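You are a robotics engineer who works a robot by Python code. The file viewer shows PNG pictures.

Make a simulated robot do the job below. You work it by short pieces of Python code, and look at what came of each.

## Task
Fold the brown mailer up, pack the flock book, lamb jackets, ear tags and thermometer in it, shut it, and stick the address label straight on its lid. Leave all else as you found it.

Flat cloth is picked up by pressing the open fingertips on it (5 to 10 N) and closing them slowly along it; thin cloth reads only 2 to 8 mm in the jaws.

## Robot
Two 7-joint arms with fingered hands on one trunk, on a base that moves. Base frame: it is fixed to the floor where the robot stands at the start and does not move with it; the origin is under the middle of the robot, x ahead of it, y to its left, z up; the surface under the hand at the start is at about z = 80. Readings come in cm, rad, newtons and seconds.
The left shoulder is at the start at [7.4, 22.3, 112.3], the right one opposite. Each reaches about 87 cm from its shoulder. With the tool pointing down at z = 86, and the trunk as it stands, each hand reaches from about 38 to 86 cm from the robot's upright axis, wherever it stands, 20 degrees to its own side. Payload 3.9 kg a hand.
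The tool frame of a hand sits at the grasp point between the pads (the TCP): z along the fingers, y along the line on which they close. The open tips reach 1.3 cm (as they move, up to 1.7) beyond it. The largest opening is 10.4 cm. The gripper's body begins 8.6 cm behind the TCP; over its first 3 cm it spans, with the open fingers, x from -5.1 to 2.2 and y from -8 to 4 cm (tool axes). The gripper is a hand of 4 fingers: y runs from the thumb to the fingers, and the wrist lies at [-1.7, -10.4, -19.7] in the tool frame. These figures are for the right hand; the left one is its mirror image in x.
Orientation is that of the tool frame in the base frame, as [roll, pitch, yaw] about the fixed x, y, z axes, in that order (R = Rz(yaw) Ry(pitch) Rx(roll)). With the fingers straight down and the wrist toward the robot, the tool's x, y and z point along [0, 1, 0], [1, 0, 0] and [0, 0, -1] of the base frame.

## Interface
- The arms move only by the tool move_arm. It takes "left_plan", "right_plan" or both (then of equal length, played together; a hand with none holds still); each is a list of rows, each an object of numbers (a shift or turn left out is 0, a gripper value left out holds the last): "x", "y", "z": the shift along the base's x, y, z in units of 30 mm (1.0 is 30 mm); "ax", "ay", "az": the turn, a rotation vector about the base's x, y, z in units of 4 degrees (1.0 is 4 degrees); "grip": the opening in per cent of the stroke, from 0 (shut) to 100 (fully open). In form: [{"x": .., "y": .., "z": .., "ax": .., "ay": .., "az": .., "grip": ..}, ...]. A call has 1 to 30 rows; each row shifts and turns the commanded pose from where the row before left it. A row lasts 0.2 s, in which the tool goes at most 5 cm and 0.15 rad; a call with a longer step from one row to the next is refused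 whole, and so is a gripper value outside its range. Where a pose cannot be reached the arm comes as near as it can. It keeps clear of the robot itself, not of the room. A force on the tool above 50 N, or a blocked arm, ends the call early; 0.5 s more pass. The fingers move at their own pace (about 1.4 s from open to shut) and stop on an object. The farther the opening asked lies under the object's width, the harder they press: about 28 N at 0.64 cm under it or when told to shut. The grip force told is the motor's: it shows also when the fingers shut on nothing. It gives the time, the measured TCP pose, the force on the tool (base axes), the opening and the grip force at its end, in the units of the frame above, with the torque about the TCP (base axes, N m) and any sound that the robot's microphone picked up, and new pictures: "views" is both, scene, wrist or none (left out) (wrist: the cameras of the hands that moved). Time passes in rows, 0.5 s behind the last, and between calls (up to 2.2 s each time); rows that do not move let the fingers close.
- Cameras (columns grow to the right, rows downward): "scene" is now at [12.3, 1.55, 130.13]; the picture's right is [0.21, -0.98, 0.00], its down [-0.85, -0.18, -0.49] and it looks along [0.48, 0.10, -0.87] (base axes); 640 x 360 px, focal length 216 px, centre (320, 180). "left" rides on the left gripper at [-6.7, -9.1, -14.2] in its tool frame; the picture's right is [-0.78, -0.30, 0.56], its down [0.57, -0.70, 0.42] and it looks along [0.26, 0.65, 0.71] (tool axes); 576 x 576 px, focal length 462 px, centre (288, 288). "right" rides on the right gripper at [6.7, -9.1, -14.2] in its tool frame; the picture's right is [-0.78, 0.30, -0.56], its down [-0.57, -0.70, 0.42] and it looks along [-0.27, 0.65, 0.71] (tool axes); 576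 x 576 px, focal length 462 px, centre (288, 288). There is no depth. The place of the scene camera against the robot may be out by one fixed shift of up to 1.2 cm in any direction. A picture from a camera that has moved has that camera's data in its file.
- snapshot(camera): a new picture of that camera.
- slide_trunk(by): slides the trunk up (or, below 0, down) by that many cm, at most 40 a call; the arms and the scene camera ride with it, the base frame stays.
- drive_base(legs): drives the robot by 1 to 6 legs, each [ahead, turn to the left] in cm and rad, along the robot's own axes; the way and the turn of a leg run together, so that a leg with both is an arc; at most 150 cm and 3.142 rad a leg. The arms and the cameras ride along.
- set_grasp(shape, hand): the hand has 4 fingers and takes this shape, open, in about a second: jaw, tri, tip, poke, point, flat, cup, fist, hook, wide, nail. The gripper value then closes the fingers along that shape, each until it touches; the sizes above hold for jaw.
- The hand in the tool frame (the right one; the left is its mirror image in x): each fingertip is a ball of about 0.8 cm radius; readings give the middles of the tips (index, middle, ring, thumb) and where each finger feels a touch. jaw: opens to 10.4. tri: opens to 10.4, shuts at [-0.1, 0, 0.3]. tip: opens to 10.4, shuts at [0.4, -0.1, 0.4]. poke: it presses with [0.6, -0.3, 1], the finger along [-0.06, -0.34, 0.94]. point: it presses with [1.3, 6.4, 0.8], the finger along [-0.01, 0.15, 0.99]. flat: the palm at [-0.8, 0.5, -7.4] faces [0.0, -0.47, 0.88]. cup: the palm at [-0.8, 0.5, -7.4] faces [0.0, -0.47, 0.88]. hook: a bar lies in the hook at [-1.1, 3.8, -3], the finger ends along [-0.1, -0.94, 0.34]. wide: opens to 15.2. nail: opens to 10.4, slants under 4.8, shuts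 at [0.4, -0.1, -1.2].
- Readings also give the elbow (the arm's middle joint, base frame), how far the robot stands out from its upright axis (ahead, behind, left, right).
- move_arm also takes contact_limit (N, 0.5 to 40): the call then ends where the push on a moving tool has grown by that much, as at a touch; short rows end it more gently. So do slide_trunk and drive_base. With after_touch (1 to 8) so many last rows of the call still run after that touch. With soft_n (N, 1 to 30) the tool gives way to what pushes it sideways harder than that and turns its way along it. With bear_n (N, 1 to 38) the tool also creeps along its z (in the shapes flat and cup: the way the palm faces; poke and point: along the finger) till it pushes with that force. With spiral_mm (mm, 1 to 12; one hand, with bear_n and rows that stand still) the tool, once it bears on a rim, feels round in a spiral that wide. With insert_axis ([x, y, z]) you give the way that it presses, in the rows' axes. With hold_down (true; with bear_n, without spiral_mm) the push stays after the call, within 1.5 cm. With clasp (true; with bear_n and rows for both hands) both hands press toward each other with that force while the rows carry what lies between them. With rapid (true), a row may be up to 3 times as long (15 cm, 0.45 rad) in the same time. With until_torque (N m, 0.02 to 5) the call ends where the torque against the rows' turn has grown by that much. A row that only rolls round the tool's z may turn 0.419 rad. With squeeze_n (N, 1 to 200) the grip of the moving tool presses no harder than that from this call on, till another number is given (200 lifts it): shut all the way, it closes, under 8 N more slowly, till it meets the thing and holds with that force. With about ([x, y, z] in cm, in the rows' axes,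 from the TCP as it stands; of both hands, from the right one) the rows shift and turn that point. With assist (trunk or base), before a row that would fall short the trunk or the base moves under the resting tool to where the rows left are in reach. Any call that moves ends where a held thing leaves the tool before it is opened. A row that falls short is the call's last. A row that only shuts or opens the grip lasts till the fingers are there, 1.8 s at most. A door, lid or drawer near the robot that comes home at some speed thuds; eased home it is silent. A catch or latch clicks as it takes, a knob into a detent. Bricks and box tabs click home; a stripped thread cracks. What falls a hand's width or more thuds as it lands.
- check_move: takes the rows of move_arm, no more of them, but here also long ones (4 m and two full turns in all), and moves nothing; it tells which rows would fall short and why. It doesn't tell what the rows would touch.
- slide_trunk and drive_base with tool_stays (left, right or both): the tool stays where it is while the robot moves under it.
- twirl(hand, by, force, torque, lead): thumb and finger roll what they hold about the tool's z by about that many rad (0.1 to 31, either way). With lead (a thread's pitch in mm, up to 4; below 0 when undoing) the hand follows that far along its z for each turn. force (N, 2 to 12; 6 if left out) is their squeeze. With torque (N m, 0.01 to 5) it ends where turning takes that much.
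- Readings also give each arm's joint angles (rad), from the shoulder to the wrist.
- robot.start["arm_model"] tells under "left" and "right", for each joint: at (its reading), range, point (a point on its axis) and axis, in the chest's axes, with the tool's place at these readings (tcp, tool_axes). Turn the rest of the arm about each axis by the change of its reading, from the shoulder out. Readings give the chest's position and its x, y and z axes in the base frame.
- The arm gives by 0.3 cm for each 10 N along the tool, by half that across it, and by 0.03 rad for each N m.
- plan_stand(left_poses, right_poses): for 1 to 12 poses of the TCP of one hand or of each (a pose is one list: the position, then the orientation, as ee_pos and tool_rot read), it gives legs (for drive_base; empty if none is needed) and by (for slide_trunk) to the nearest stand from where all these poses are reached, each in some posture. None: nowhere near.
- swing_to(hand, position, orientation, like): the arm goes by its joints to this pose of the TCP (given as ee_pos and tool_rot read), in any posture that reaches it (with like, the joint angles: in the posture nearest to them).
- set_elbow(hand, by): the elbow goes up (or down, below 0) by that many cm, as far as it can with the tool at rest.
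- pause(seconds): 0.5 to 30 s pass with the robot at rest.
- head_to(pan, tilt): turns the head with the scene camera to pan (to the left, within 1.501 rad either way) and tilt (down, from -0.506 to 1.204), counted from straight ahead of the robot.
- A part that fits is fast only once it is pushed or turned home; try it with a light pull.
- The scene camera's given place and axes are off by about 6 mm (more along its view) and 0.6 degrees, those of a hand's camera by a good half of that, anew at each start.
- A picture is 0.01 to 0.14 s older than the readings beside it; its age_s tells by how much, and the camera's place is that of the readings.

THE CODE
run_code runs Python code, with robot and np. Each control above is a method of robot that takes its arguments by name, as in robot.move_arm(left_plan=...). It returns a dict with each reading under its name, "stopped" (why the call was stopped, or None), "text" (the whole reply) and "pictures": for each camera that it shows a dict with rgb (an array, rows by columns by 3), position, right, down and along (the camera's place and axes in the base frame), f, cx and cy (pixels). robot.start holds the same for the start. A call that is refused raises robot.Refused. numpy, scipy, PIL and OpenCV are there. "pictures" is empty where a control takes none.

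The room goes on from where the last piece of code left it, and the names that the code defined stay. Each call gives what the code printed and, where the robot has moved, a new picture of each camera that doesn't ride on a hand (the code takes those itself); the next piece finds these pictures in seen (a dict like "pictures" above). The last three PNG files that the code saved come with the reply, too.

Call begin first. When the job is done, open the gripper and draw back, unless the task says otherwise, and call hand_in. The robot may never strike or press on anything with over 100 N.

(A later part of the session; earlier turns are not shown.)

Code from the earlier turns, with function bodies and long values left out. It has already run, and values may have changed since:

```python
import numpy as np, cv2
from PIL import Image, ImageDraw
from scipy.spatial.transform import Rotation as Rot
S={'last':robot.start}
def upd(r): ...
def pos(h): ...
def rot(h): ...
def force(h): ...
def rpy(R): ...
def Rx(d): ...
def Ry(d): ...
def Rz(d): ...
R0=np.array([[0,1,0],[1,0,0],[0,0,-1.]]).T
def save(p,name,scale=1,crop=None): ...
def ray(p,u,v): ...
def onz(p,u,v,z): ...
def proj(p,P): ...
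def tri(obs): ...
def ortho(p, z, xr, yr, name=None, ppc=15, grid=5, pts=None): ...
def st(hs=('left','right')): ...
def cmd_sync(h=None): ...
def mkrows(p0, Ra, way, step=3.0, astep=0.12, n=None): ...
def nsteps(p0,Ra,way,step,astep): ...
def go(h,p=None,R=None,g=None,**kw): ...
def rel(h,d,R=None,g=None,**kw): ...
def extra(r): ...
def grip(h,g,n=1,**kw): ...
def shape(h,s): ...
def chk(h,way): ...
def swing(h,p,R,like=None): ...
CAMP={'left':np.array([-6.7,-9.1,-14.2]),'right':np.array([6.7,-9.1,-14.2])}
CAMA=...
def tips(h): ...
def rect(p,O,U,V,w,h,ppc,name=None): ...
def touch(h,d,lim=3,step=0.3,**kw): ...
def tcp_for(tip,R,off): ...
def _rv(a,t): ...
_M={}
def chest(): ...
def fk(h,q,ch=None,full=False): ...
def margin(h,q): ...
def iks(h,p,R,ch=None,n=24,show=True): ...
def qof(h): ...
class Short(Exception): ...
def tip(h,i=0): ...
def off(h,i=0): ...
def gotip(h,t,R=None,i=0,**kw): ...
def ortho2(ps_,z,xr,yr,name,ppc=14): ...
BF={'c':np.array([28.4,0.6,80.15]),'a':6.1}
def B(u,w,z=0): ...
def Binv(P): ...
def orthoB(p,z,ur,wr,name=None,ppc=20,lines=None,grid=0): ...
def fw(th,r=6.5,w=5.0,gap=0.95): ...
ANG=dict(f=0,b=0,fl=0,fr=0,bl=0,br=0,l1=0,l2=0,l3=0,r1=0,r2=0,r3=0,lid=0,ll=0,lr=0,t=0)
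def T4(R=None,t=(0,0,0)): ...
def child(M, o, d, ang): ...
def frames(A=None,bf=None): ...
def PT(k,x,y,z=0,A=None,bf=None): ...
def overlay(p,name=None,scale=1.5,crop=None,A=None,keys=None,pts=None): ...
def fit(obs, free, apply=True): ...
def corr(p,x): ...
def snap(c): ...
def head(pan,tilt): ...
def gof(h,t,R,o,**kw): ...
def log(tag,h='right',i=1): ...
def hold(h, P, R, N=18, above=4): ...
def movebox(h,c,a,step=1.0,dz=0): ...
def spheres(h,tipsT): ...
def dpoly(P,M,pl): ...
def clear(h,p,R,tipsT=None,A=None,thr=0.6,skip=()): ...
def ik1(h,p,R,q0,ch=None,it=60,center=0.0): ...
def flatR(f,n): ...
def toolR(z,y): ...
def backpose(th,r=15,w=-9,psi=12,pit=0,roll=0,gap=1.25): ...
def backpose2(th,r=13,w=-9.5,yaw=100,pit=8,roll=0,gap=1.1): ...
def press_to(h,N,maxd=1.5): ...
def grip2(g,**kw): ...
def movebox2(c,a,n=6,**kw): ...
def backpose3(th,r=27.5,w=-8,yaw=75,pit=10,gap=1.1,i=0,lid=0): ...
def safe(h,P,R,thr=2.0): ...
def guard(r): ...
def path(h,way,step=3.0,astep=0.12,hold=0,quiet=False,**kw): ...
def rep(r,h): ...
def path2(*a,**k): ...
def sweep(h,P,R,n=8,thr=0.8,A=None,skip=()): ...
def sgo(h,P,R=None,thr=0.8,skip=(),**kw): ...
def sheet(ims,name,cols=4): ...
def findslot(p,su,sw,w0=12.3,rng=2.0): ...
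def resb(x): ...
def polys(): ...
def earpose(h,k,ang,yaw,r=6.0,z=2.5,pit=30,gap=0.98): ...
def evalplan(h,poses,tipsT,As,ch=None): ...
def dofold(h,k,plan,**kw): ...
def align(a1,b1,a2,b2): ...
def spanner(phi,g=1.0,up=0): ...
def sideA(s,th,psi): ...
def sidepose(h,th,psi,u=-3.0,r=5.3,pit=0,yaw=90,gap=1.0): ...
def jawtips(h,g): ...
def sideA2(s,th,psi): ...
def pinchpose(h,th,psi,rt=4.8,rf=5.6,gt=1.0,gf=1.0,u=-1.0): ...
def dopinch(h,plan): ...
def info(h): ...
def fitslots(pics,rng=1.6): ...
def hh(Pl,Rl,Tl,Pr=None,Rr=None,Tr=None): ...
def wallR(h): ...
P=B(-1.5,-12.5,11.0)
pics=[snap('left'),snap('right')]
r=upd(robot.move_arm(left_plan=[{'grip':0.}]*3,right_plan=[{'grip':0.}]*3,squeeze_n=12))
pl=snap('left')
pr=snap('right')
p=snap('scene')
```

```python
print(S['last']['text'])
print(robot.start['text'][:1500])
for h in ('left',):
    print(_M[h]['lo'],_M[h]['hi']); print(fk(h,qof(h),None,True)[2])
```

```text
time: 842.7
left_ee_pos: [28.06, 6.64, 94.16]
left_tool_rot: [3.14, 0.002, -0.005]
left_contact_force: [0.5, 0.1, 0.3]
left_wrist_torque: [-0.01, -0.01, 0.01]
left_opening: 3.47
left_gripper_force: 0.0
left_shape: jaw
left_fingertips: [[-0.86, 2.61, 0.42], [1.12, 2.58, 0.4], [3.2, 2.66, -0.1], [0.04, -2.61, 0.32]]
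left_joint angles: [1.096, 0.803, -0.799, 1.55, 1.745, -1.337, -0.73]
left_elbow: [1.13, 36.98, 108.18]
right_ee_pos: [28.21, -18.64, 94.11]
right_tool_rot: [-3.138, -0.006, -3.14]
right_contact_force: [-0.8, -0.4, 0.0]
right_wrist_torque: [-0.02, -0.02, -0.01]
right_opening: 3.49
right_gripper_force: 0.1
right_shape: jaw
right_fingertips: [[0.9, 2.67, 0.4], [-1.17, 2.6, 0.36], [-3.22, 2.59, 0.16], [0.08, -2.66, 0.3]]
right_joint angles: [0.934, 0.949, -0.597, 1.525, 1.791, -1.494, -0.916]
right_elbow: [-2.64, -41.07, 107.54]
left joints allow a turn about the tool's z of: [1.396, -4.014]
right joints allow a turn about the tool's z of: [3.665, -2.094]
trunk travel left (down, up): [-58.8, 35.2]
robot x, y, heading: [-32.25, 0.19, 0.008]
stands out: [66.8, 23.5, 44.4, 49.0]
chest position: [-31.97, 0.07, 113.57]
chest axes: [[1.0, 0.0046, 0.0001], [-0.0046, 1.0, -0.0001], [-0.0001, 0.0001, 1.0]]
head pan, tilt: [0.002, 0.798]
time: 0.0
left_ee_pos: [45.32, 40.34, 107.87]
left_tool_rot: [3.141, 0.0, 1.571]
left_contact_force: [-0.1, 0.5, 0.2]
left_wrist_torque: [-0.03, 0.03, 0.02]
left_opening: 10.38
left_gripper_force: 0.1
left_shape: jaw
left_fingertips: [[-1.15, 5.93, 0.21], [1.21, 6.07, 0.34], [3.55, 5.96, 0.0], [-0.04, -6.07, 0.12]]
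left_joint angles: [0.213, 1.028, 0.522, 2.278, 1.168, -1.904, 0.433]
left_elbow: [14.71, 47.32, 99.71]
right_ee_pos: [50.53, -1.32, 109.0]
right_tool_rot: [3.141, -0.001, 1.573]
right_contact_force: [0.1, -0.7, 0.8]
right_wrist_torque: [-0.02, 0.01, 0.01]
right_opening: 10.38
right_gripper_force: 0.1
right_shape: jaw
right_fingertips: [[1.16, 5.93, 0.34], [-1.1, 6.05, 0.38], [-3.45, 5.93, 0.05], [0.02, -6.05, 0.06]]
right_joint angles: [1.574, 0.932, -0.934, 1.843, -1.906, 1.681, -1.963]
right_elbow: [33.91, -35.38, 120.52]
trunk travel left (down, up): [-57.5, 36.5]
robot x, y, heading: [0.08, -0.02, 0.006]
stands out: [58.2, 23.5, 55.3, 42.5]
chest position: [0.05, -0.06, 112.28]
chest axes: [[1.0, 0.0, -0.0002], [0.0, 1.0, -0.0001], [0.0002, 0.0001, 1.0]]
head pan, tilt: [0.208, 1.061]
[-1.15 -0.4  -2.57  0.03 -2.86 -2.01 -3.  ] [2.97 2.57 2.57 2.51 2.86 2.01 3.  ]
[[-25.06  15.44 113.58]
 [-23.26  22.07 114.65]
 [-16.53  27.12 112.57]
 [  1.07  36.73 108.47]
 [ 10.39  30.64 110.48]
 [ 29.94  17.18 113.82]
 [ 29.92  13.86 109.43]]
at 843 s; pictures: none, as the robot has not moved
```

```python
for P,R in [((-27,-38,62),Rz(0)@Ry(-20)@R0),((-22,-38,70),Ry(-30)@R0),((-12,-40,85),Ry(-20)@R0)]:
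    print(P); iks('right',np.array(P,float),R,n=10)
path2([(np.array([14,14,100.]),rot('left')),(np.array([8,35,104.]),Rz(-30)@R0)],[(np.array([14,-26,100.]),rot('right')),(np.array([4,-40,98.]),Rz(40)@R0)],step=3)
st()
```

```text
(-27, -38, 62)
r [ 2.47  2.43  1.85  1.8   1.44  1.26 -0.5 ] m 0.13 elb [-33.9  -47.36 109.96] wr [-43.54 -39.68  76.89]
r [-1.15 -0.2   0.51  1.6  -1.09  1.02  0.93] m 0.00 elb [-49.51 -13.77  98.55] wr [-43.54 -39.68  76.89]
r [ 0.17 -0.4   2.23  1.94  1.01 -2.   -1.93] m 0.00 elb [-22.4  -13.07  86.1 ] wr [-43.54 -39.68  76.89]
r [ 0.11 -0.4   2.35  1.62 -2.21  1.96  0.86] m 0.00 elb [-24.12 -12.89  86.07] wr [-43.54 -39.68  76.89]
r [-1.15 -0.26  0.66  1.96  1.82 -1.04 -1.79] m 0.00 elb [-49.14 -12.53  98.71] wr [-43.54 -39.68  76.89]
(-22, -38, 70)
r [ 2.39  2.25  1.92  2.03  1.38  1.42 -0.53] m 0.31 elb [-31.75 -48.92 114.6 ] wr [-40.87 -39.68  81.8 ]
r [-1.15 -0.33  0.6   1.81 -1.11  1.14  1.05] m 0.00 elb [-48.08 -10.61  98.5 ] wr [-40.87 -39.68  81.8 ]
r [-1.15 -0.38  0.75  2.17  1.89 -1.16 -1.7 ] m 0.00 elb [-47.59  -9.47  98.7 ] wr [-40.87 -39.68  81.8 ]
(-12, -40, 85)
r [-1.05 -0.25  0.85  2.37 -1.56  1.12  1.91] m 0.10 elb [-48.12 -13.78  96.72] wr [-28.54 -41.68  99.89]
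r [ 1.64  0.98  2.39  2.33 -1.16 -1.94 -3.  ] m 0.00 elb [ -1.52 -40.59 120.96] wr [-28.54 -41.68  99.89]
r [ 0.47  2.54 -2.04  2.39 -1.91 -0.85 -3.  ] m 0.00 elb [-32.34 -41.33 133.95] wr [-28.54 -41.68  99.89]
L p [  8.47  34.9  104.13] rpy [180.    0.   60.1] F [-1.1, -0.2, -0.1] op 3.47 gf 0.1 mg 0.05  
R p [  4.19 -40.02  98.09] rpy [179.8   0.2 130.1] F [0.0, -0.3, 0.7] op 3.49 gf 0.1 mg 0.15  
left p [  8.47  34.9  104.13] rpy [180.    0.   60.1] F [-1.1, -0.2, -0.1] open 3.47 gf 0.1 q [ 0.81  2.52 -0.76  2.4   2.55 -0.67 -0.44] elb [-33.64  41.4  132.98]
right p [  4.19 -40.02  98.09] rpy [179.8   0.2 130.1] F [0.0, -0.3, 0.7] open 3.49 gf 0.1 q [-0.69  1.11  0.95  2.37  1.79 -1.36 -0.39] elb [-36.24 -48.18 106.19]
t 846.3 stopped None
at 846 s; pictures: scene
```

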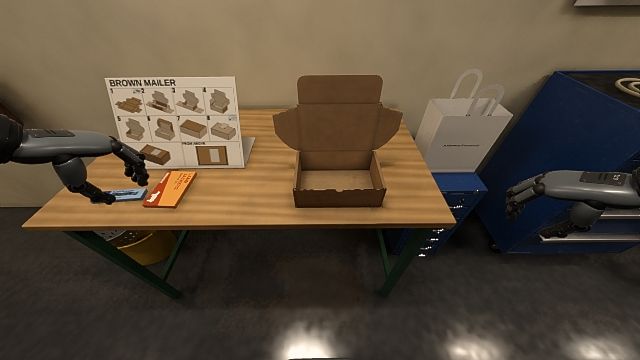

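```python
r=upd(robot.slide_trunk(by=33)); st(); print(extra(r))
p=head(0.55,0.75); save(p,'/workdir/a.png',2)
p2=head(1.4,0.8); save(p2,'/workdir/b.png',2)
```

```text
left p [  8.29  34.79 136.86] rpy [-180.     0.1   60. ] F [-0.5, -0.8, -0.5] open 3.47 gf 0.1 q [ 0.81  2.52 -0.76  2.41  2.55 -0.67 -0.43] elb [-33.76  41.32 166.25]
right p [  4.25 -39.9  131.04] rpy [179.8   0.1 130.2] F [-0.3, 0.1, 0.8] open 3.49 gf 0.2 q [-0.69  1.12  0.95  2.37  1.79 -1.35 -0.39] elb [-35.93 -48.18 139.65]
t 851.0 stopped None
[]
at 854 s; pictures: scene, a.png, b.png
```

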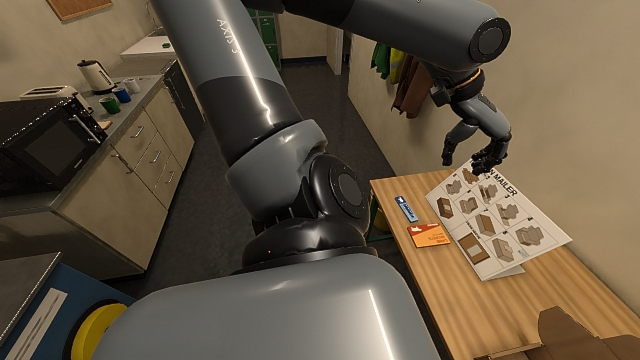

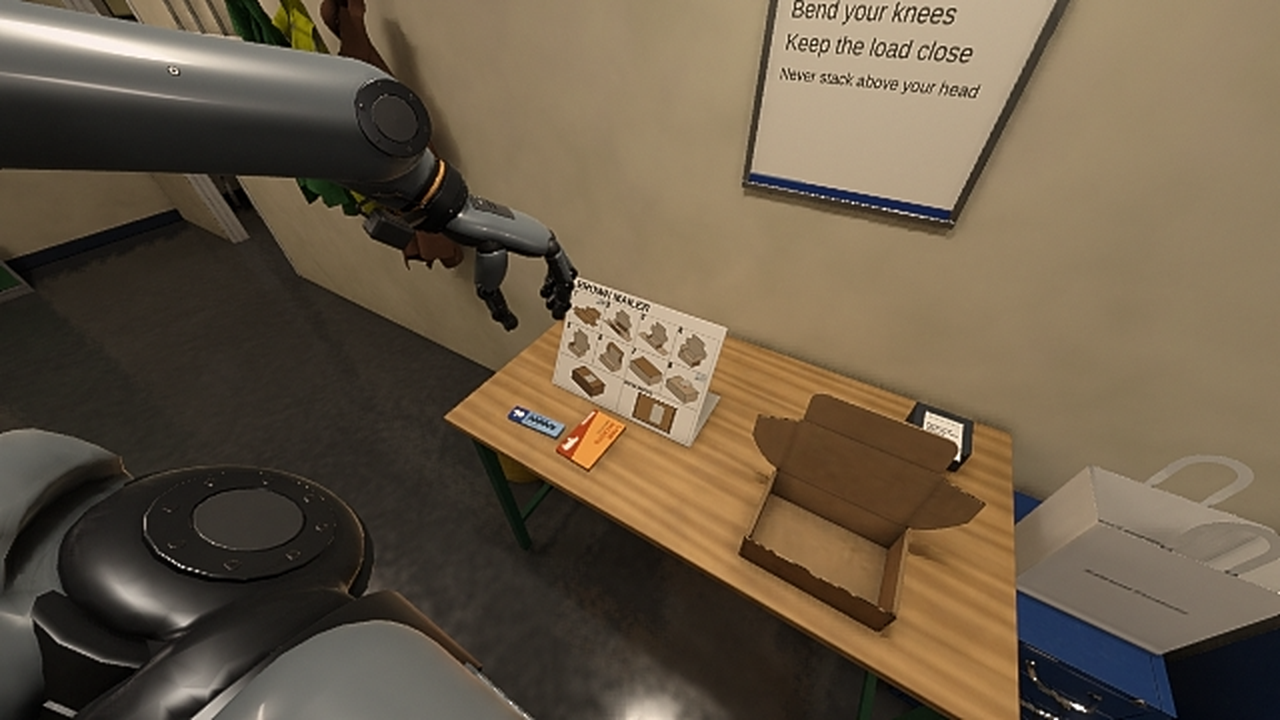

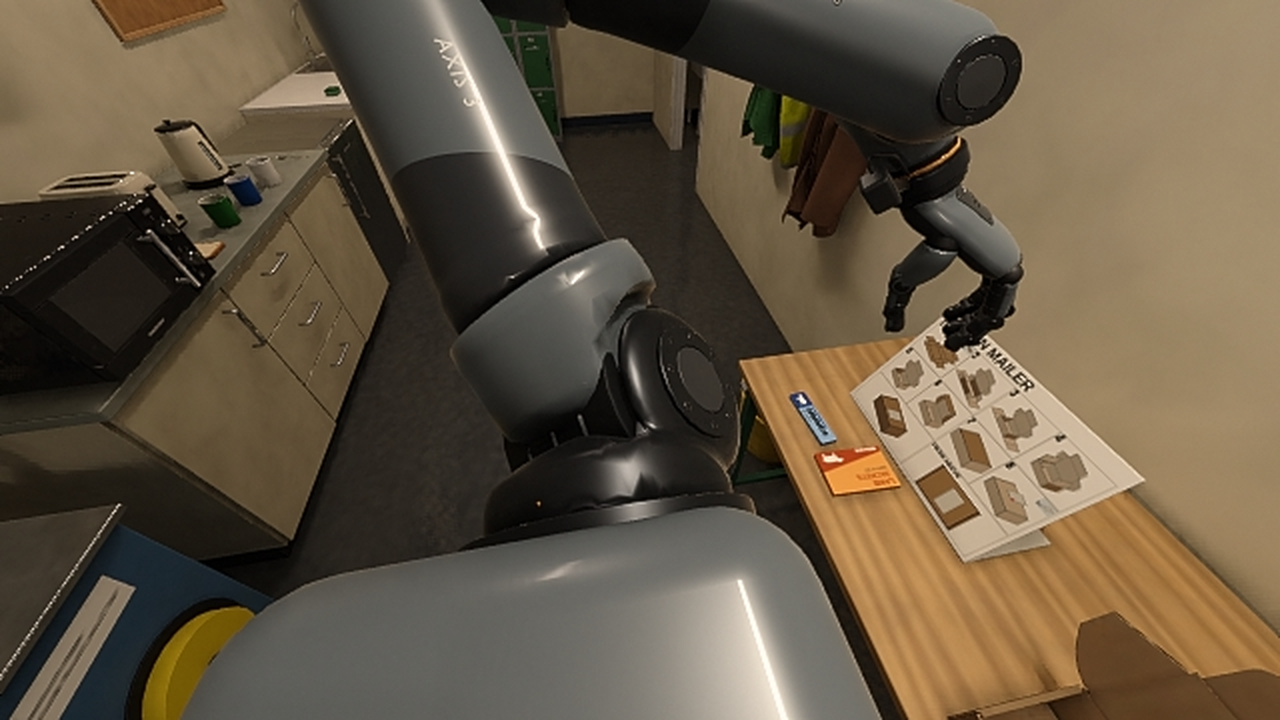

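```python
for nm,(u,v),z in [('counter corner',(290,548),0),('counter far',(388,285),0),('blue',(270,600),0),('blue top',(122,505),90),('wall',(697,190),0),('wall2',(790,350),0),('table corner',(740,358),80),('table far corner',(935,340),80),('coat',(810,235),None)]:
    if z is None:
        o,d=ray(p2,u/2,v/2); print(nm,o+d*(75-o[0])/d[0])
    else: print(nm,onz(p2,u/2,v/2,z))
for nm,(u,v),z in [('leg foot',(525,548),0),('table corner',(445,417),80),('table far corner',(556,322),80),('card bl',(553,385),80),('card br',(688,446),80),('wall',(297,275),0)]: print(nm,onz(p,u/2,v/2,z))
c=chest()
for q in ([0,0.3,0,0.9,0,0,0],[-0.3,0.3,0,1.8,0,0,0],[0,0.3,0,1.8,1.5,-0.6,0],[-0.4,0.35,0,1.9,1.5,-0.6,0]):
    P,R,pts,_=fk('right',np.array(q,float),None,True); print(q,P-[c[0][0],c[0][1],0],pts[3]-[c[0][0],c[0][1],0],np.degrees(rpy(R)))
```

```text
counter corner [-144.39   94.38    0.  ]
counter far [-145.93  264.67    0.  ]
blue [-144.44   76.32    0.  ]
blue top [-112.91   61.66   90.  ]
wall [ 87.4  362.36   0.  ]
wall2 [ 84.49 160.9    0.  ]
table corner [16.85 86.7  80.  ]
table far corner [74.24 83.53 80.  ]
coat [ 75.   159.97  70.72]
leg foot [20.69 81.11  0.  ]
table corner [16.5 84.8 80. ]
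table far corner [62.3  85.85 80.  ]
card bl [39.7  68.33 80.  ]
card br [40.55 27.23 80.  ]
wall [ 84.77 359.85   0.  ]
[0, 0.3, 0, 0.9, 0, 0, 0] [ 50.09 -46.7   82.05] [ 10.1  -30.81 118.85] [165.43  17.18  90.27]
[-0.3, 0.3, 0, 1.8, 0, 0, 0] [ 56.32 -37.8  110.72] [  0.81 -30.71 119.33] [131.05  17.18  90.27]
[0, 0.3, 0, 1.8, 1.5, -0.6, 0] [ 60.91 -15.4  117.43] [ 10.1  -30.81 118.85] [130.3  -65.11 122.89]
[-0.4, 0.35, 0, 1.9, 1.5, -0.6, 0] [ 47.01 -20.77 103.84] [ -2.18 -31.86 120.54] [171.54 -65.74  80.67]
at 854 s; pictures: none, as the robot has not moved
```

```python
c=chest()
for q in ([-0.6,0.3,0,0.7,1.0,-0.3,0],[-0.6,0.3,0,0.9,0.0,-0.3,0],[-0.5,0.3,0,0.7,1.5,-0.3,-1.0]):
    P,R,pts,_=fk('right',np.array(q,float),None,True); print(q,P-[c[0][0],c[0][1],0],pts[3]-[c[0][0],c[0][1],0],pts[5]-[c[0][0],c[0][1],0],np.degrees(rpy(R)))
QPARK=np.array([-0.6,0.35,0,0.8,1.0,-0.3,0])
P,R=fk('right',QPARK); print(P)
try:
    swing('right',P,R,like=QPARK)
except Exception as e: print('ERR',e)
st('right')
try:
    swing('left',np.array([18,32,128.]),Rz(-20)@R0,like=[0.5,1.1,-0.2,1.95,1.0,-1.1,0.5])
except Exception as e: print('ERR',e)
st('left')
```

```text
[-0.6, 0.3, 0, 0.7, 1.0, -0.3, 0] [-14.45 -40.49  68.15] [ -7.91 -29.79 122.42] [-12.56 -43.27  90.22] [-143.34    4.54   33.14]
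[-0.6, 0.3, 0, 0.9, 0.0, -0.3, 0] [ -4.06 -50.43  70.79] [ -7.91 -29.79 122.42] [ -0.6  -45.53  92.29] [-143.01   17.18   90.27]
[-0.5, 0.3, 0, 0.7, 1.5, -0.3, -1.0] [ -5.91 -37.92  65.53] [ -5.12 -30.18 121.11] [ -7.23 -41.03  87.6 ] [-151.73   -4.37   65.17]
[-40.93 -44.22  68.75]
R p [-40.99 -44.3   68.65] rpy [-147.8    1.7   36.3] F [0.3, 0.7, 0.0] op 3.49 gf 0.1 mg 0.56  
right p [-40.99 -44.3   68.65] rpy [-147.8    1.7   36.3] F [0.3, 0.7, 0.0] open 3.49 gf 0.1 q [-0.59  0.35  0.01  0.79  1.01 -0.31 -0.03] elb [-39.61 -31.4  122.84]
t 857.5 stopped None
L p [ 17.94  32.11 127.91] rpy [-179.8    0.    70.2] F [0.3, -0.4, -0.6] op 3.47 gf 0.0 mg 0.23  
left p [ 17.94  32.11 127.91] rpy [-179.8    0.    70.2] F [0.3, -0.4, -0.6] open 3.47 gf 0.0 q [-0.01  1.22  0.11  2.28  1.17 -1.25  0.31] elb [-22.88  49.45 137.12]
t 860.3 stopped None
at 860 s; pictures: scene
```

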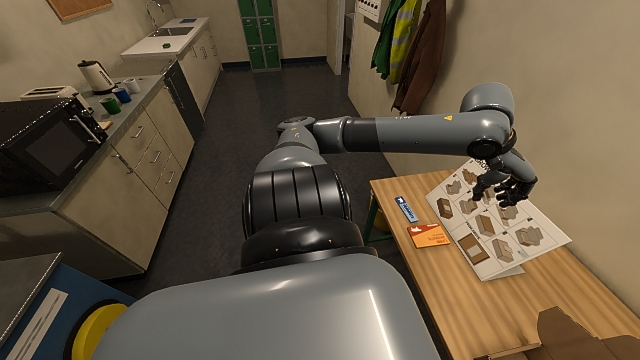

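```python
def bpose(): return np.array(S['last']['robot x, y, heading'],float)
def drive(legs,**kw):
    r=upd(robot.drive_base(legs=[[float(a),float(b)] for a,b in legs],**kw)); print('base',bpose(),r['stopped'],[l for l in extra(r) if 'joints allow' not in l]); return r
def wrap(a): return (a+np.pi)%(2*np.pi)-np.pi
def turnto(hd,**kw):
    d=wrap(hd-bpose()[2])
    if abs(d)>0.01: drive([[0,d]],**kw)
def lane(y,xl=-50):
    b=bpose(); turnto(0); b=bpose()
    if abs(b[0]-xl)>2: drive([[xl-b[0],0]])
    b=bpose(); dy=y-b[1]
    drive([[0,np.pi/2-b[2]],[dy,0],[0,-np.pi/2]])
head(0,0.8)
lane(55)
drive([[-14-bpose()[0],0]])
st('left')
p=head(0.1,0.85); save(p,'/workdir/a.png',2)
```

```text
base [-49.35  -0.42  -0.  ] None []
base [-49.98  55.79   0.01] None []
base [-13.86  55.93   0.02] None []
left p [ 35.95  88.9  128.14] rpy [179.9  -0.2  70.9] F [-0.3, 0.6, 0.6] open 3.47 gf 0.0 q [-0.01  1.22  0.11  2.29  1.17 -1.25  0.3 ] elb [ -4.55 106.23 136.96]
t 877.1 stopped None
at 878 s; pictures: scene, a.png
```

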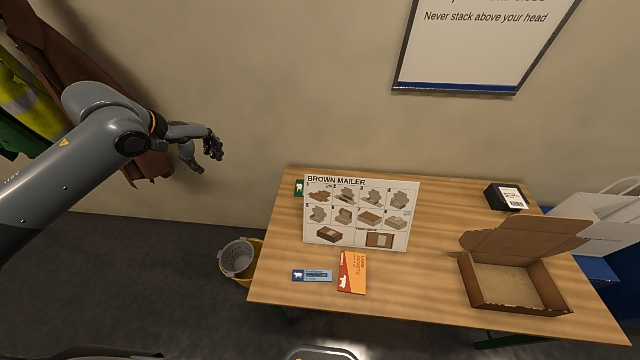

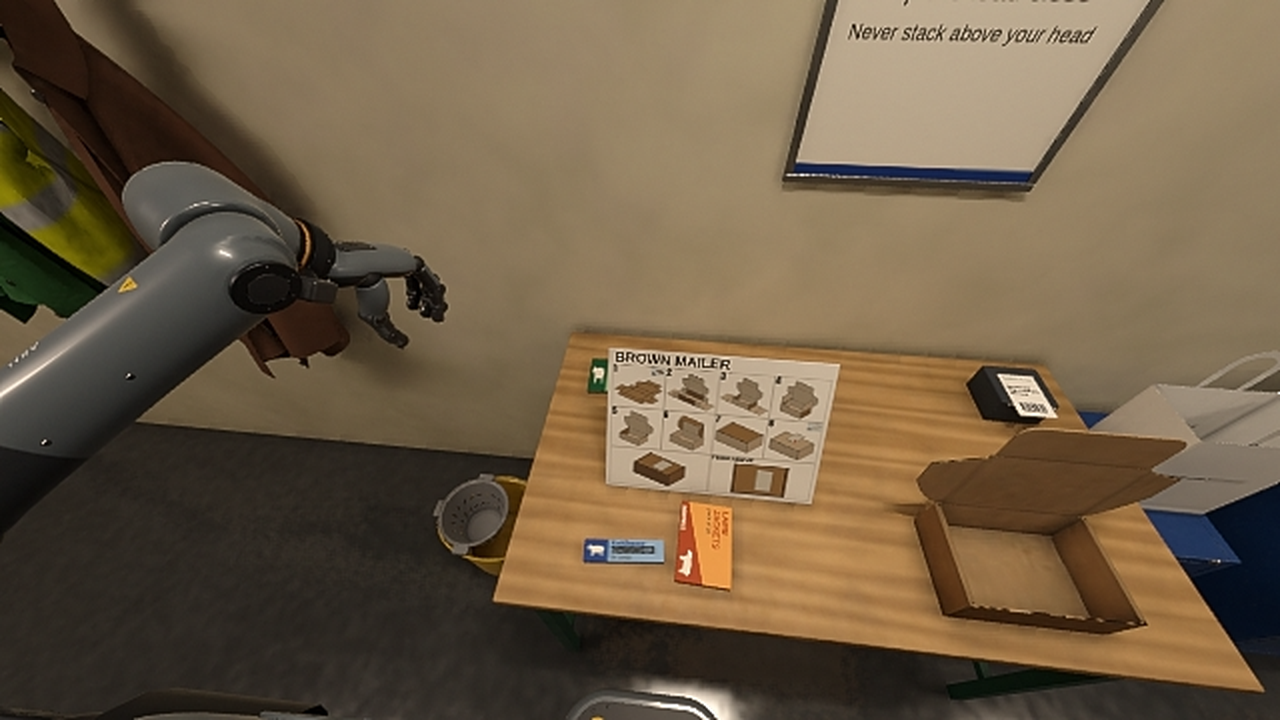

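```python
CARD=np.array([[39.6,68.3,80],[40.4,26.6,80],[54.3,26.6,107],[53.6,68.3,107]])
def dcard(P):
    o=CARD[0];e1=CARD[1]-o;L1=np.linalg.norm(e1);e1=e1/L1;e2=CARD[3]-o;e2=e2-e1*(e2@e1);L2=np.linalg.norm(e2);e2/=L2
    a=np.clip((P-o)@e1,0,L1);b=np.clip((P-o)@e2,0,L2)
    return np.linalg.norm(P-(o+np.multiply.outer(a,e1)+np.multiply.outer(b,e2)),axis=-1)-0.3
def armsph(h,q,ch=None):
    P,R,pts,_=fk(h,q,ch,True);out=[]
    for s in np.linspace(0,1,6): out.append(('upper',pts[1]+(pts[3]-pts[1])*s,6.0))
    for s in np.linspace(0,1,10): out.append(('fore',pts[3]+(pts[5]-pts[3])*s,5.5-1.0*s))
    return out
def envclear(h,P,R,T,q=None,ch=None,table=True):
    sp=[(n,P+R@c,r) for n,c,r in spheres(h,T)]+(armsph(h,q,ch) if q is not None else [])
    C=np.array([s[1] for s in sp]);r=np.array([s[2] for s in sp]);out={}
    d=dcard(C)-r;i=d.argmin();out['card']=(round(float(d[i]),1),sp[i][0])
    d=83.5-C[:,0]-r;i=d.argmin();out['wall']=(round(float(d[i]),1),sp[i][0])
    if table:
        Q=np.clip(C,[16.3,-39,76.5],[83,85.5,80]);d=np.linalg.norm(C-Q,axis=1)-r;i=d.argmin();out['table']=(round(float(d[i]),1),sp[i][0])
    return out
def lookpose(h,cam,tgt,px=None,rolls=range(0,360,15),q0=None,show=3):
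    px=px or ((420,300) if h=='left' else (156,300))
    A=CAMA[h];d=A[2]+A[0]*(px[0]-288)/462+A[1]*(px[1]-288)/462;d/=np.linalg.norm(d)
    t=np.array(tgt,float)-cam;t/=np.linalg.norm(t)
    Rb=Rot.align_vectors([t],[d])[0].as_matrix();res=[];q0=qof(h) if q0 is None else q0
    for a in rolls:
        R=_rv(t,np.radians(a))@Rb;P=np.array(cam)-R@CAMP[h]
        q,e=ik1(h,P,R,q0,center=0.3)
        if e>3e-3: continue
        ec=envclear(h,P,R,S['last'][h+'_fingertips'],q);m=min(v[0] for v in ec.values())
        res.append((min(m,6)/6+min(margin(h,q),0.5)*2-0.25*np.abs(q-q0).max(),P,R,q,ec))
    res.sort(key=lambda a:-a[0])
    for s,P,R,q,ec in res[:show]: print('%.2f'%s,P,np.degrees(rpy(R)),q,ec)
    return res[0][1:4] if res else None
L1=lookpose('left',np.array([45,86,112.]),(68,68,81))
L2=lookpose('left',np.array([52,76,122.]),(68,66,81))
L3=lookpose('left',np.array([58,50,132.]),(68,50,81))
```

```text
1.74 [49.9  79.65 95.72] [-127.67   42.07  172.67] [ 0.24  0.42 -0.31  1.23  0.87 -0.66  1.3 ] {'card': (8.3, 'thT'), 'wall': (29.8, 'idxD'), 'table': (10.8, 'ringD')}
1.72 [50.63 80.97 95.5 ] [-141.03   45.7   152.44] [ 0.31  0.47 -0.33  1.15  1.02 -0.63  0.95] {'card': (9.8, 'thT'), 'wall': (28.3, 'idxP'), 'table': (11.2, 'ringD')}
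1.69 [51.61 82.14 95.55] [-155.75   45.66  130.93] [ 0.38  0.5  -0.35  1.05  1.17 -0.62  0.58] {'card': (11.3, 'thT'), 'wall': (26.6, 'idxP'), 'table': (11.7, 'ringT')}
1.72 [ 55.56  77.01 104.23] [-159.63   25.    119.75] [ 0.65  0.57 -0.63  1.18  0.84 -0.96  0.99] {'card': (6.3, 'thT'), 'wall': (21.8, 'idxP'), 'table': (21.3, 'ringT')}
1.69 [ 56.9   77.64 104.6 ] [-165.12   21.3   103.95] [ 0.74  0.56 -0.67  1.06  0.95 -0.94  0.66] {'card': (7.6, 'thT'), 'wall': (20.1, 'idxP'), 'table': (22.0, 'ringT')}
1.66 [ 58.32  77.9  105.09] [-169.23   16.4    88.98] [ 0.84  0.53 -0.7   0.91  1.05 -0.92  0.33] {'card': (8.6, 'thT'), 'wall': (18.4, 'ringP'), 'table': (23.0, 'ringT')}
1.59 [ 57.52  54.4  114.4 ] [-156.34   10.48  132.72] [ 1.22  0.2  -1.06  0.85  0.91 -1.31  1.61] {'card': (5.7, 'ringT'), 'wall': (20.1, 'idxP'), 'table': (32.0, 'midT')}
1.59 [ 58.77  55.25 114.65] [-158.02    8.12  117.73] [ 1.31  0.14 -1.12  0.64  1.04 -1.22  1.25] {'card': (7.4, 'ringT'), 'wall': (18.2, 'idxP'), 'table': (32.3, 'midT')}
1.35 [ 56.53  53.26 114.21] [-154.08   12.31  147.89] [ 1.17  0.19 -1.02  0.94  0.82 -1.39  1.92] {'card': (4.5, 'ringT'), 'wall': (22.1, 'idxP'), 'table': (31.6, 'ringT')}
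at 878 s; pictures: none, as the robot has not moved
```

```python
def epath(h,way,T=None,q=None,ch=None,P0=None,R0_=None,show=True,table=True):
    T=S['last'][h+'_fingertips'] if T is None else T
    q=qof(h) if q is None else q;Pa=pos(h) if P0 is None else P0;Ra=rot(h) if R0_ is None else R0_
    worst={};mm=9;me=0
    for w in way:
        Pb,Rb=np.array(w[0],float),w[1];rv=Rot.from_matrix(Rb@Ra.T).as_rotvec()
        n=max(2,int(max(np.linalg.norm(Pb-Pa)/3,np.linalg.norm(rv)/0.15)))
        for s in np.linspace(0,1,n+1)[1:]:
            P=Pa+(Pb-Pa)*s;R=Rot.from_rotvec(rv*s).as_matrix()@Ra
            q,e=ik1(h,P,R,q,ch,it=25);mm=min(mm,margin(h,q));me=max(me,e)
            for k,v in envclear(h,P,R,T,q,ch,table).items():
                if k not in worst or v[0]<worst[k][0]: worst[k]=v
        Pa,Ra=Pb,Rb
    if show: print('  path',worst,'mg %.2f err %.3f'%(mm,me))
    return min(v[0] for v in worst.values()),me,q
def ego(h,way,thr=2.5,**kw):
    m,e,q=epath(h,way)
    if m<thr or e>0.01: raise Short('env')
    return path(h,way,**kw)
V=[]
for L,via in ((L3,[(np.array([45,70,125.]),Rz(10)@R0)]),(L2,[(np.array([56,78,116.]),L2[1])]),(L1,[])):
    ego('left',via+[(L[0],L[1])],hold=2); print(qof('left'),envclear('left',pos('left'),rot('left'),S['last']['left_fingertips'],qof('left')))
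    V.append(snap('left'))
for i,v in enumerate(V): save(v,'/workdir/v%d.png'%i,1.5)
```

```text
path {'card': (5.7, 'ringT'), 'wall': (20.1, 'idxP'), 'table': (32.0, 'midT')} mg 0.22 err 0.000
L p [ 57.45  54.17 114.44] rpy [-156.6   10.4  132.5] F [0.61, -0.34, -0.82] op 3.47 gf 0.1 mg 0.48  
[ 1.15  0.08 -0.79  0.78  0.64 -1.38  1.51] {'card': (5.7, 'ringT'), 'wall': (20.1, 'idxP'), 'table': (32.0, 'midT')}
  path {'card': (5.8, 'ringT'), 'wall': (20.3, 'idxP'), 'table': (21.3, 'ringT')} mg 0.60 err 0.000
L p [ 55.37  77.06 104.13] rpy [-159.4   25.   119.9] F [0.05, -0.37, -0.35] op 3.47 gf 0.1 mg 0.94  
[ 0.63  0.54 -0.58  1.17  0.81 -0.99  0.96] {'card': (6.3, 'thT'), 'wall': (22.0, 'idxP'), 'table': (21.2, 'ringT')}
  path {'card': (6.6, 'thT'), 'wall': (23.4, 'idxP'), 'table': (10.8, 'ringD')} mg 0.84 err 0.000
L p [50.03 79.76 95.85] rpy [-127.4   41.8  173. ] F [-0.04, -0.04, 0.05] op 3.47 gf 0.1 mg 0.83  
[ 0.25  0.43 -0.31  1.23  0.87 -0.66  1.31] {'card': (8.4, 'thT'), 'wall': (29.7, 'idxD'), 'table': (10.9, 'ringD')}
at 887 s; pictures: scene, v0.png, v1.png, v2.png
```

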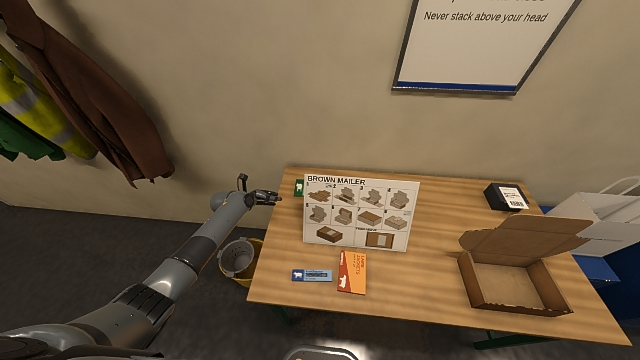

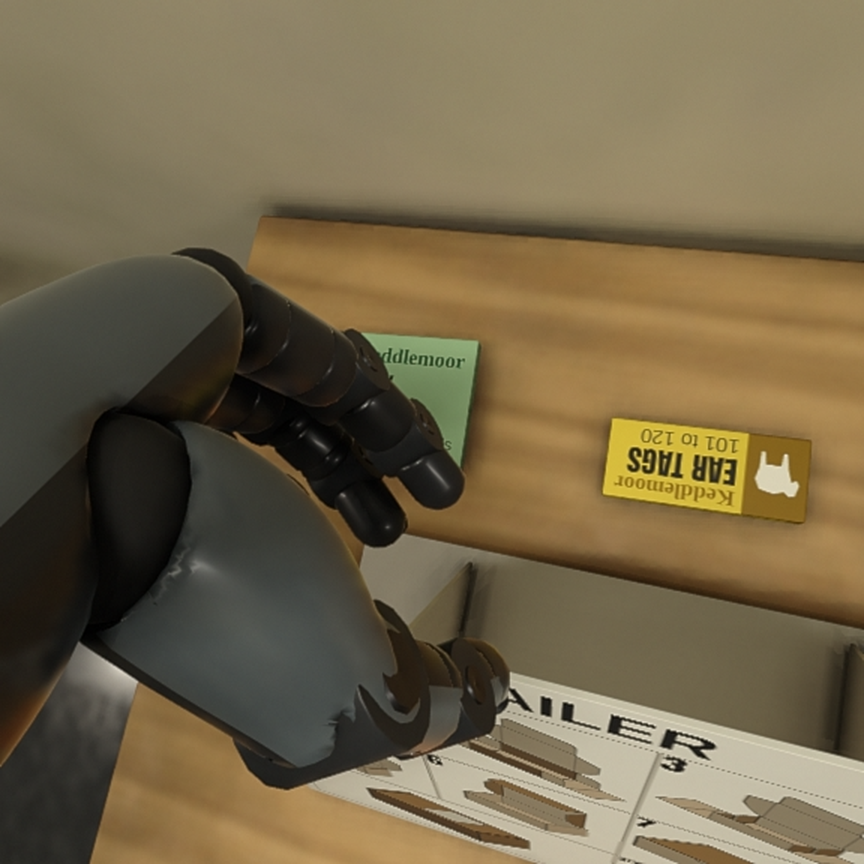

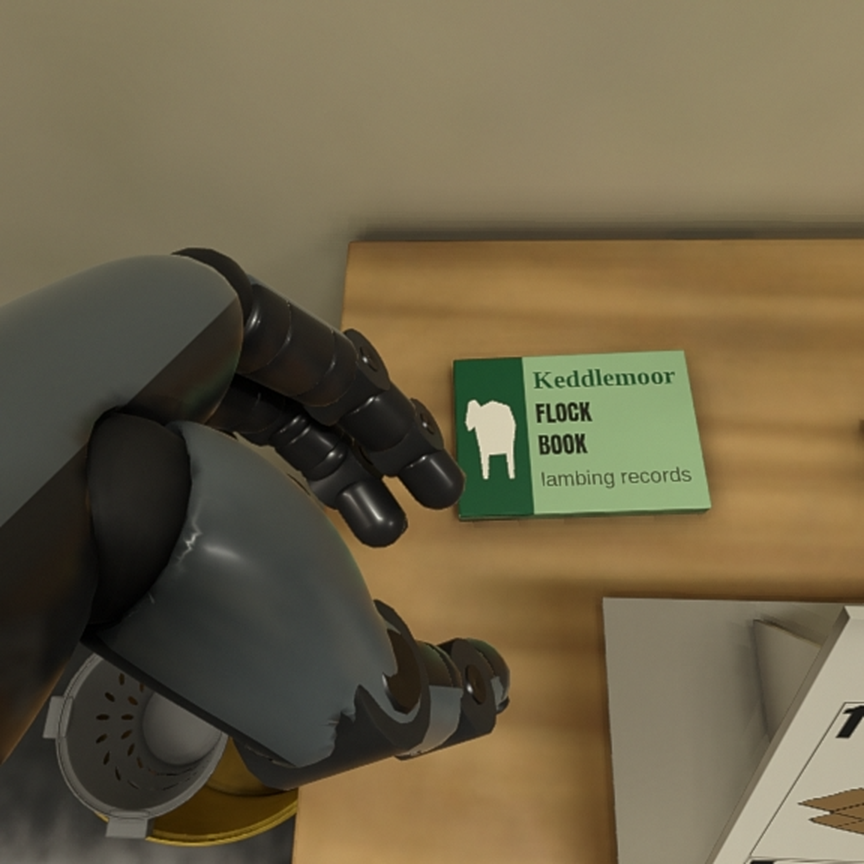

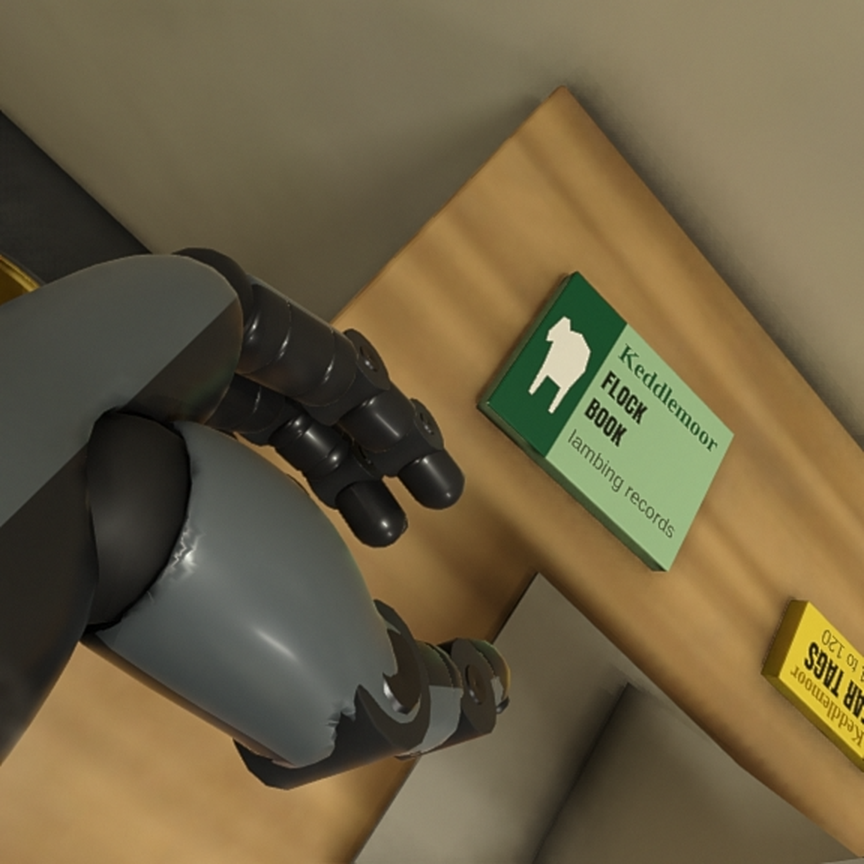

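```python
k=1/1.5
def T_(*o): 
    X,e=tri([(V[i],u*k,v*k) for i,u,v in o]); return np.round(X,2),np.round(e,2)
print('book far-left',T_((1,454,360),(2,577,271)))
print('book far-right',T_((1,683,350),(2,734,434),(0,478,341)))
print('book near-right',T_((1,710,508),(2,667,570)))
print('book near-left',T_((1,459,517),(2,486,402)))
print('book bottom near-left',onz(V[2],477*k,405*k,80),'near right',onz(V[2],655*k,571*k,80))
print('tags far-left',T_((0,612,418),(2,807,601)))
print('tags near-left',T_((0,603,493),(2,777,679)))
print('tags bottom',onz(V[2],792*k,601*k,80),onz(V[2],763*k,673*k,80))
for z in (81.8,82.0):
    print([onz(V[0],u*k,v*k,z) for u,v in ((612,418),(603,493),(802,521),(810,439))])
print('table corner',T_((0,262,216),(1,351,242),(2,563,85)))
print('plate corner',T_((1,603,598),(2,538,573)))
print('card top-left',ray(V[1],848*k,607*k))
print('card top-left',tri([(V[1],848*k,607*k),(p,609/2,349/2)]))
print('card top-right',[ (lambda o,d:o+d*(107-o[2])/d[2])(*ray(p,840/2,365/2))], onz(p,607/2,484/2,80.3),onz(p,811/2,503/2,80.3))
print('card top pts',onz(V[0],512*k,672*k,107),onz(V[0],863*k,748*k,107))
```

```text
book far-left (array([73.17, 77.23, 81.28]), array([0.01, 0.01]))
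book far-right (array([73.88, 62.71, 81.45]), array([0.04, 0.07, 0.11]))
book near-right (array([63.51, 62.19, 81.35]), array([0.01, 0.01]))
book near-left (array([62.75, 76.77, 81.36]), array([0.02, 0.02]))
book bottom near-left [63.02 76.67 80.  ] near right [63.69 61.84 80.  ]
tags far-left (array([69.36, 51.93, 81.43]), array([0.11, 0.11]))
tags near-left (array([63.87, 51.68, 81.4 ]), array([0.18, 0.18]))
tags bottom [69.47 51.48 80.  ] [64.1  51.28 80.  ]
[array([69.38, 51.96, 81.8 ]), array([63.99, 51.74, 81.8 ]), array([64.39, 39.15, 81.8 ]), array([69.85, 39.25, 81.8 ])]
[array([69.33, 51.95, 82.  ]), array([63.97, 51.73, 82.  ]), array([64.37, 39.2 , 82.  ]), array([69.8 , 39.29, 82.  ])]
table corner (array([83.62, 85.01, 79.91]), array([0.15, 0.11, 0.05]))
plate corner (array([58.34, 68.45, 80.35]), array([0.03, 0.03]))
card top-left (array([ 52.16,  76.04, 121.16]), array([ 0.13, -0.46, -0.88]))
card top-left (array([ 54.3 ,  68.44, 106.38]), [0.04682992763770646, 0.046829927637706194])
card top-right [array([ 54.02,  26.96, 107.  ])] [39.95 68.21 80.3 ] [40.21 26.5  80.3 ]
card top pts [ 54.52  52.88 107.  ] [ 54.86  42.42 107.  ]
at 887 s; pictures: none, as the robot has not moved
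```

```python
CARD=np.array([[39.9,68.4,80.2],[40.2,26.5,80.2],[54.6,26.7,106.6],[54.3,68.4,106.6]])
ego('left',[(np.array([52,86,98.]),Rz(0)@R0)],hold=1)
shape('left','wide')
WT={}
for g in (100,90,80,75,70,65,60,50):
    r=upd(robot.move_arm(left_plan=[{'grip':float(g)}]+[{'x':0.}]*2)); WT[g]=np.array(r['left_fingertips']); print(g,r['left_opening'],r['left_fingertips'])
    if g==70: 
        ps=head(0.5,0.8); save(ps,'/workdir/a.png',4,crop=(220,90,420,270)); save(snap('left'),'/workdir/b.png',1.2)
```

```text
path {'card': (9.1, 'thT'), 'wall': (25.4, 'ringP'), 'table': (11.7, 'ringD')} mg 0.87 err 0.000
L p [52.13 86.01 98.31] rpy [179.7  -0.2  90.1] F [0.4, 0.3, 0.2] op 3.47 gf 0.0 mg 1.08  
left wide [[-1.49, 8.07, -1.27], [1.13, 8.14, -1.16], [3.66, 8.11, -1.46], [-0.18, -7.6, -0.51]] []
100 15.11 [[-1.53, 8.31, -1.48], [1.08, 8.38, -1.38], [3.67, 8.31, -1.68], [-0.09, -8.43, -1.35]]
90 13.65 [[-1.36, 7.62, -0.71], [1.12, 7.47, -0.74], [3.62, 7.56, -1.1], [0.06, -7.59, -0.66]]
80 12.29 [[-1.3, 6.69, -0.25], [1.12, 6.85, -0.1], [3.55, 6.93, -0.43], [0.04, -6.82, -0.34]]
75 11.48 [[-1.3, 6.4, 0.02], [1.13, 6.55, 0.07], [3.47, 6.49, -0.16], [0.0, -6.47, -0.2]]
70 10.52 [[-1.18, 5.62, 0.45], [1.09, 6.15, 0.32], [3.54, 6.12, -0.08], [0.03, -6.11, 0.11]]
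65 9.66 [[-1.18, 5.62, 0.45], [1.12, 5.7, 0.36], [3.51, 5.69, -0.03], [0.04, -5.67, 0.23]]
60 9.09 [[-1.25, 5.16, 0.36], [1.18, 5.42, 0.44], [3.37, 5.31, -0.01], [-0.01, -5.46, 0.34]]
50 7.52 [[-1.12, 4.52, 0.41], [1.09, 4.57, 0.42], [3.41, 4.57, 0.02], [-0.04, -4.63, 0.27]]
at 902 s; pictures: scene, a.png, b.png
```

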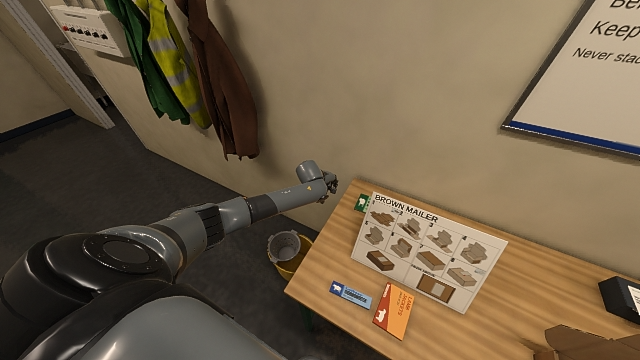

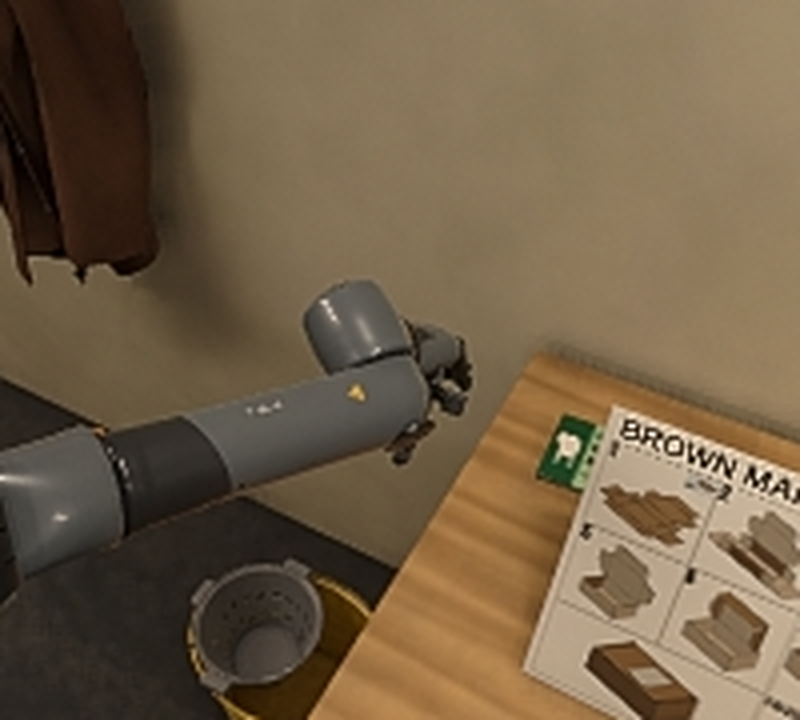

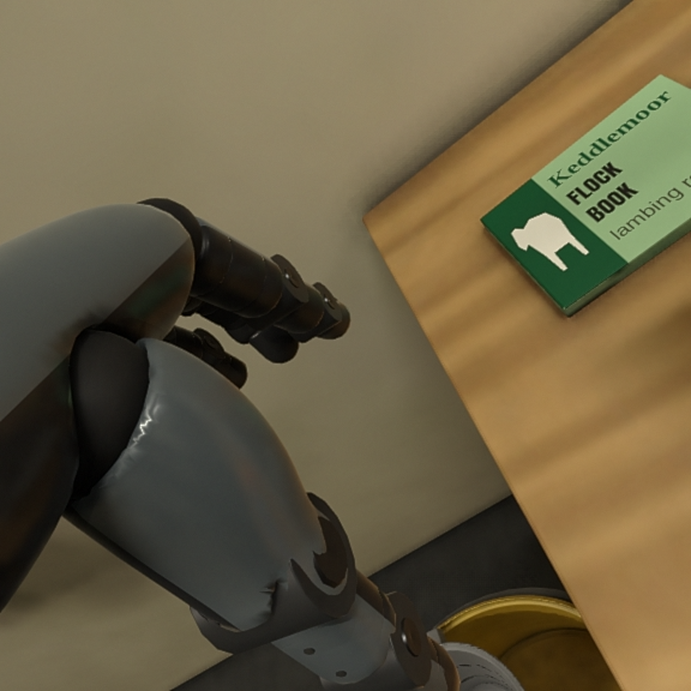

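```python
def armov(p,h,name,scale=4,half=80,ax=True):
    P,R,pts,axs=fk(h,qof(h),None,True);c=proj(p,pts[5]);crop=(int(c[0]-half*1.2),int(c[1]-half),int(c[0]+half*1.2),int(c[1]+half))
    im=Image.fromarray(p['rgb'].astype(np.uint8)).crop(crop);im=im.resize((im.width*scale,im.height*scale),Image.LANCZOS);d=ImageDraw.Draw(im,'RGBA')
    f=lambda X:(proj(p,X)-np.array(crop[:2]))*scale
    for n,C,r in [(n,P+R@c,r) for n,c,r in spheres(h,S['last'][h+'_fingertips']) if n in('wrist','flange','cam','house','j6a','j6b')]+armsph(h,qof(h))[6::3]:
        u,v=f(C);rr=r*p['f']/((C-p['position'])@p['along'])*scale;d.ellipse([u-rr,v-rr,u+rr,v+rr],outline=(0,255,255,200))
    for a,col in ((axs[5],(255,0,0,255)),(axs[6],(0,255,0,255))):
        d.line([tuple(f(pts[5]-10*a)),tuple(f(pts[5]+10*a))],fill=col)
        u,v=f(pts[5]+10*a);d.ellipse([u-3,v-3,u+3,v+3],fill=col)
    im.save(name)
armov(ps,'left','/workdir/a.png',5,60)
print(fk('left',qof('left'),None,True)[3])
ego('left',[(np.array([42,80,118.]),Rz(-60)@R0)],hold=1)
ps=head(0.4,0.6); armov(ps,'left','/workdir/b.png',4,80)
ego('left',[(np.array([42,80,118.]),Rz(10)@R0)],hold=1)
ps=snap('scene'); armov(ps,'left','/workdir/c.png',4,80)
```

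```text
[[ 0.02 -0.96 -0.3 ]
 [ 0.89 -0.12  0.44]
 [-0.41 -0.61  0.68]
 [-0.47 -0.49 -0.73]
 [-0.87  0.41  0.28]
 [-0.49 -0.78 -0.38]
 [-0.61  0.    0.8 ]]
  path {'card': (10.5, 'idxD'), 'wall': (25.7, 'ringP'), 'table': (19.8, 'midT')} mg 0.60 err 0.000
L p [ 42.28  79.95 117.83] rpy [-180.     0.1   29.9] F [0.1, -0.5, 0.0] op 7.51 gf 0.0 mg 0.61  
  path {'card': (15.0, 'midT'), 'wall': (33.7, 'ringP'), 'table': (36.6, 'midT')} mg 0.36 err 0.000
L p [ 41.72  79.87 117.93] rpy [-179.7   -0.1  100. ] F [1.5, -1.2, -0.1] op 7.51 gf 0.0 mg 0.36
at 908 s; pictures: scene, a.png, b.png, c.png
```

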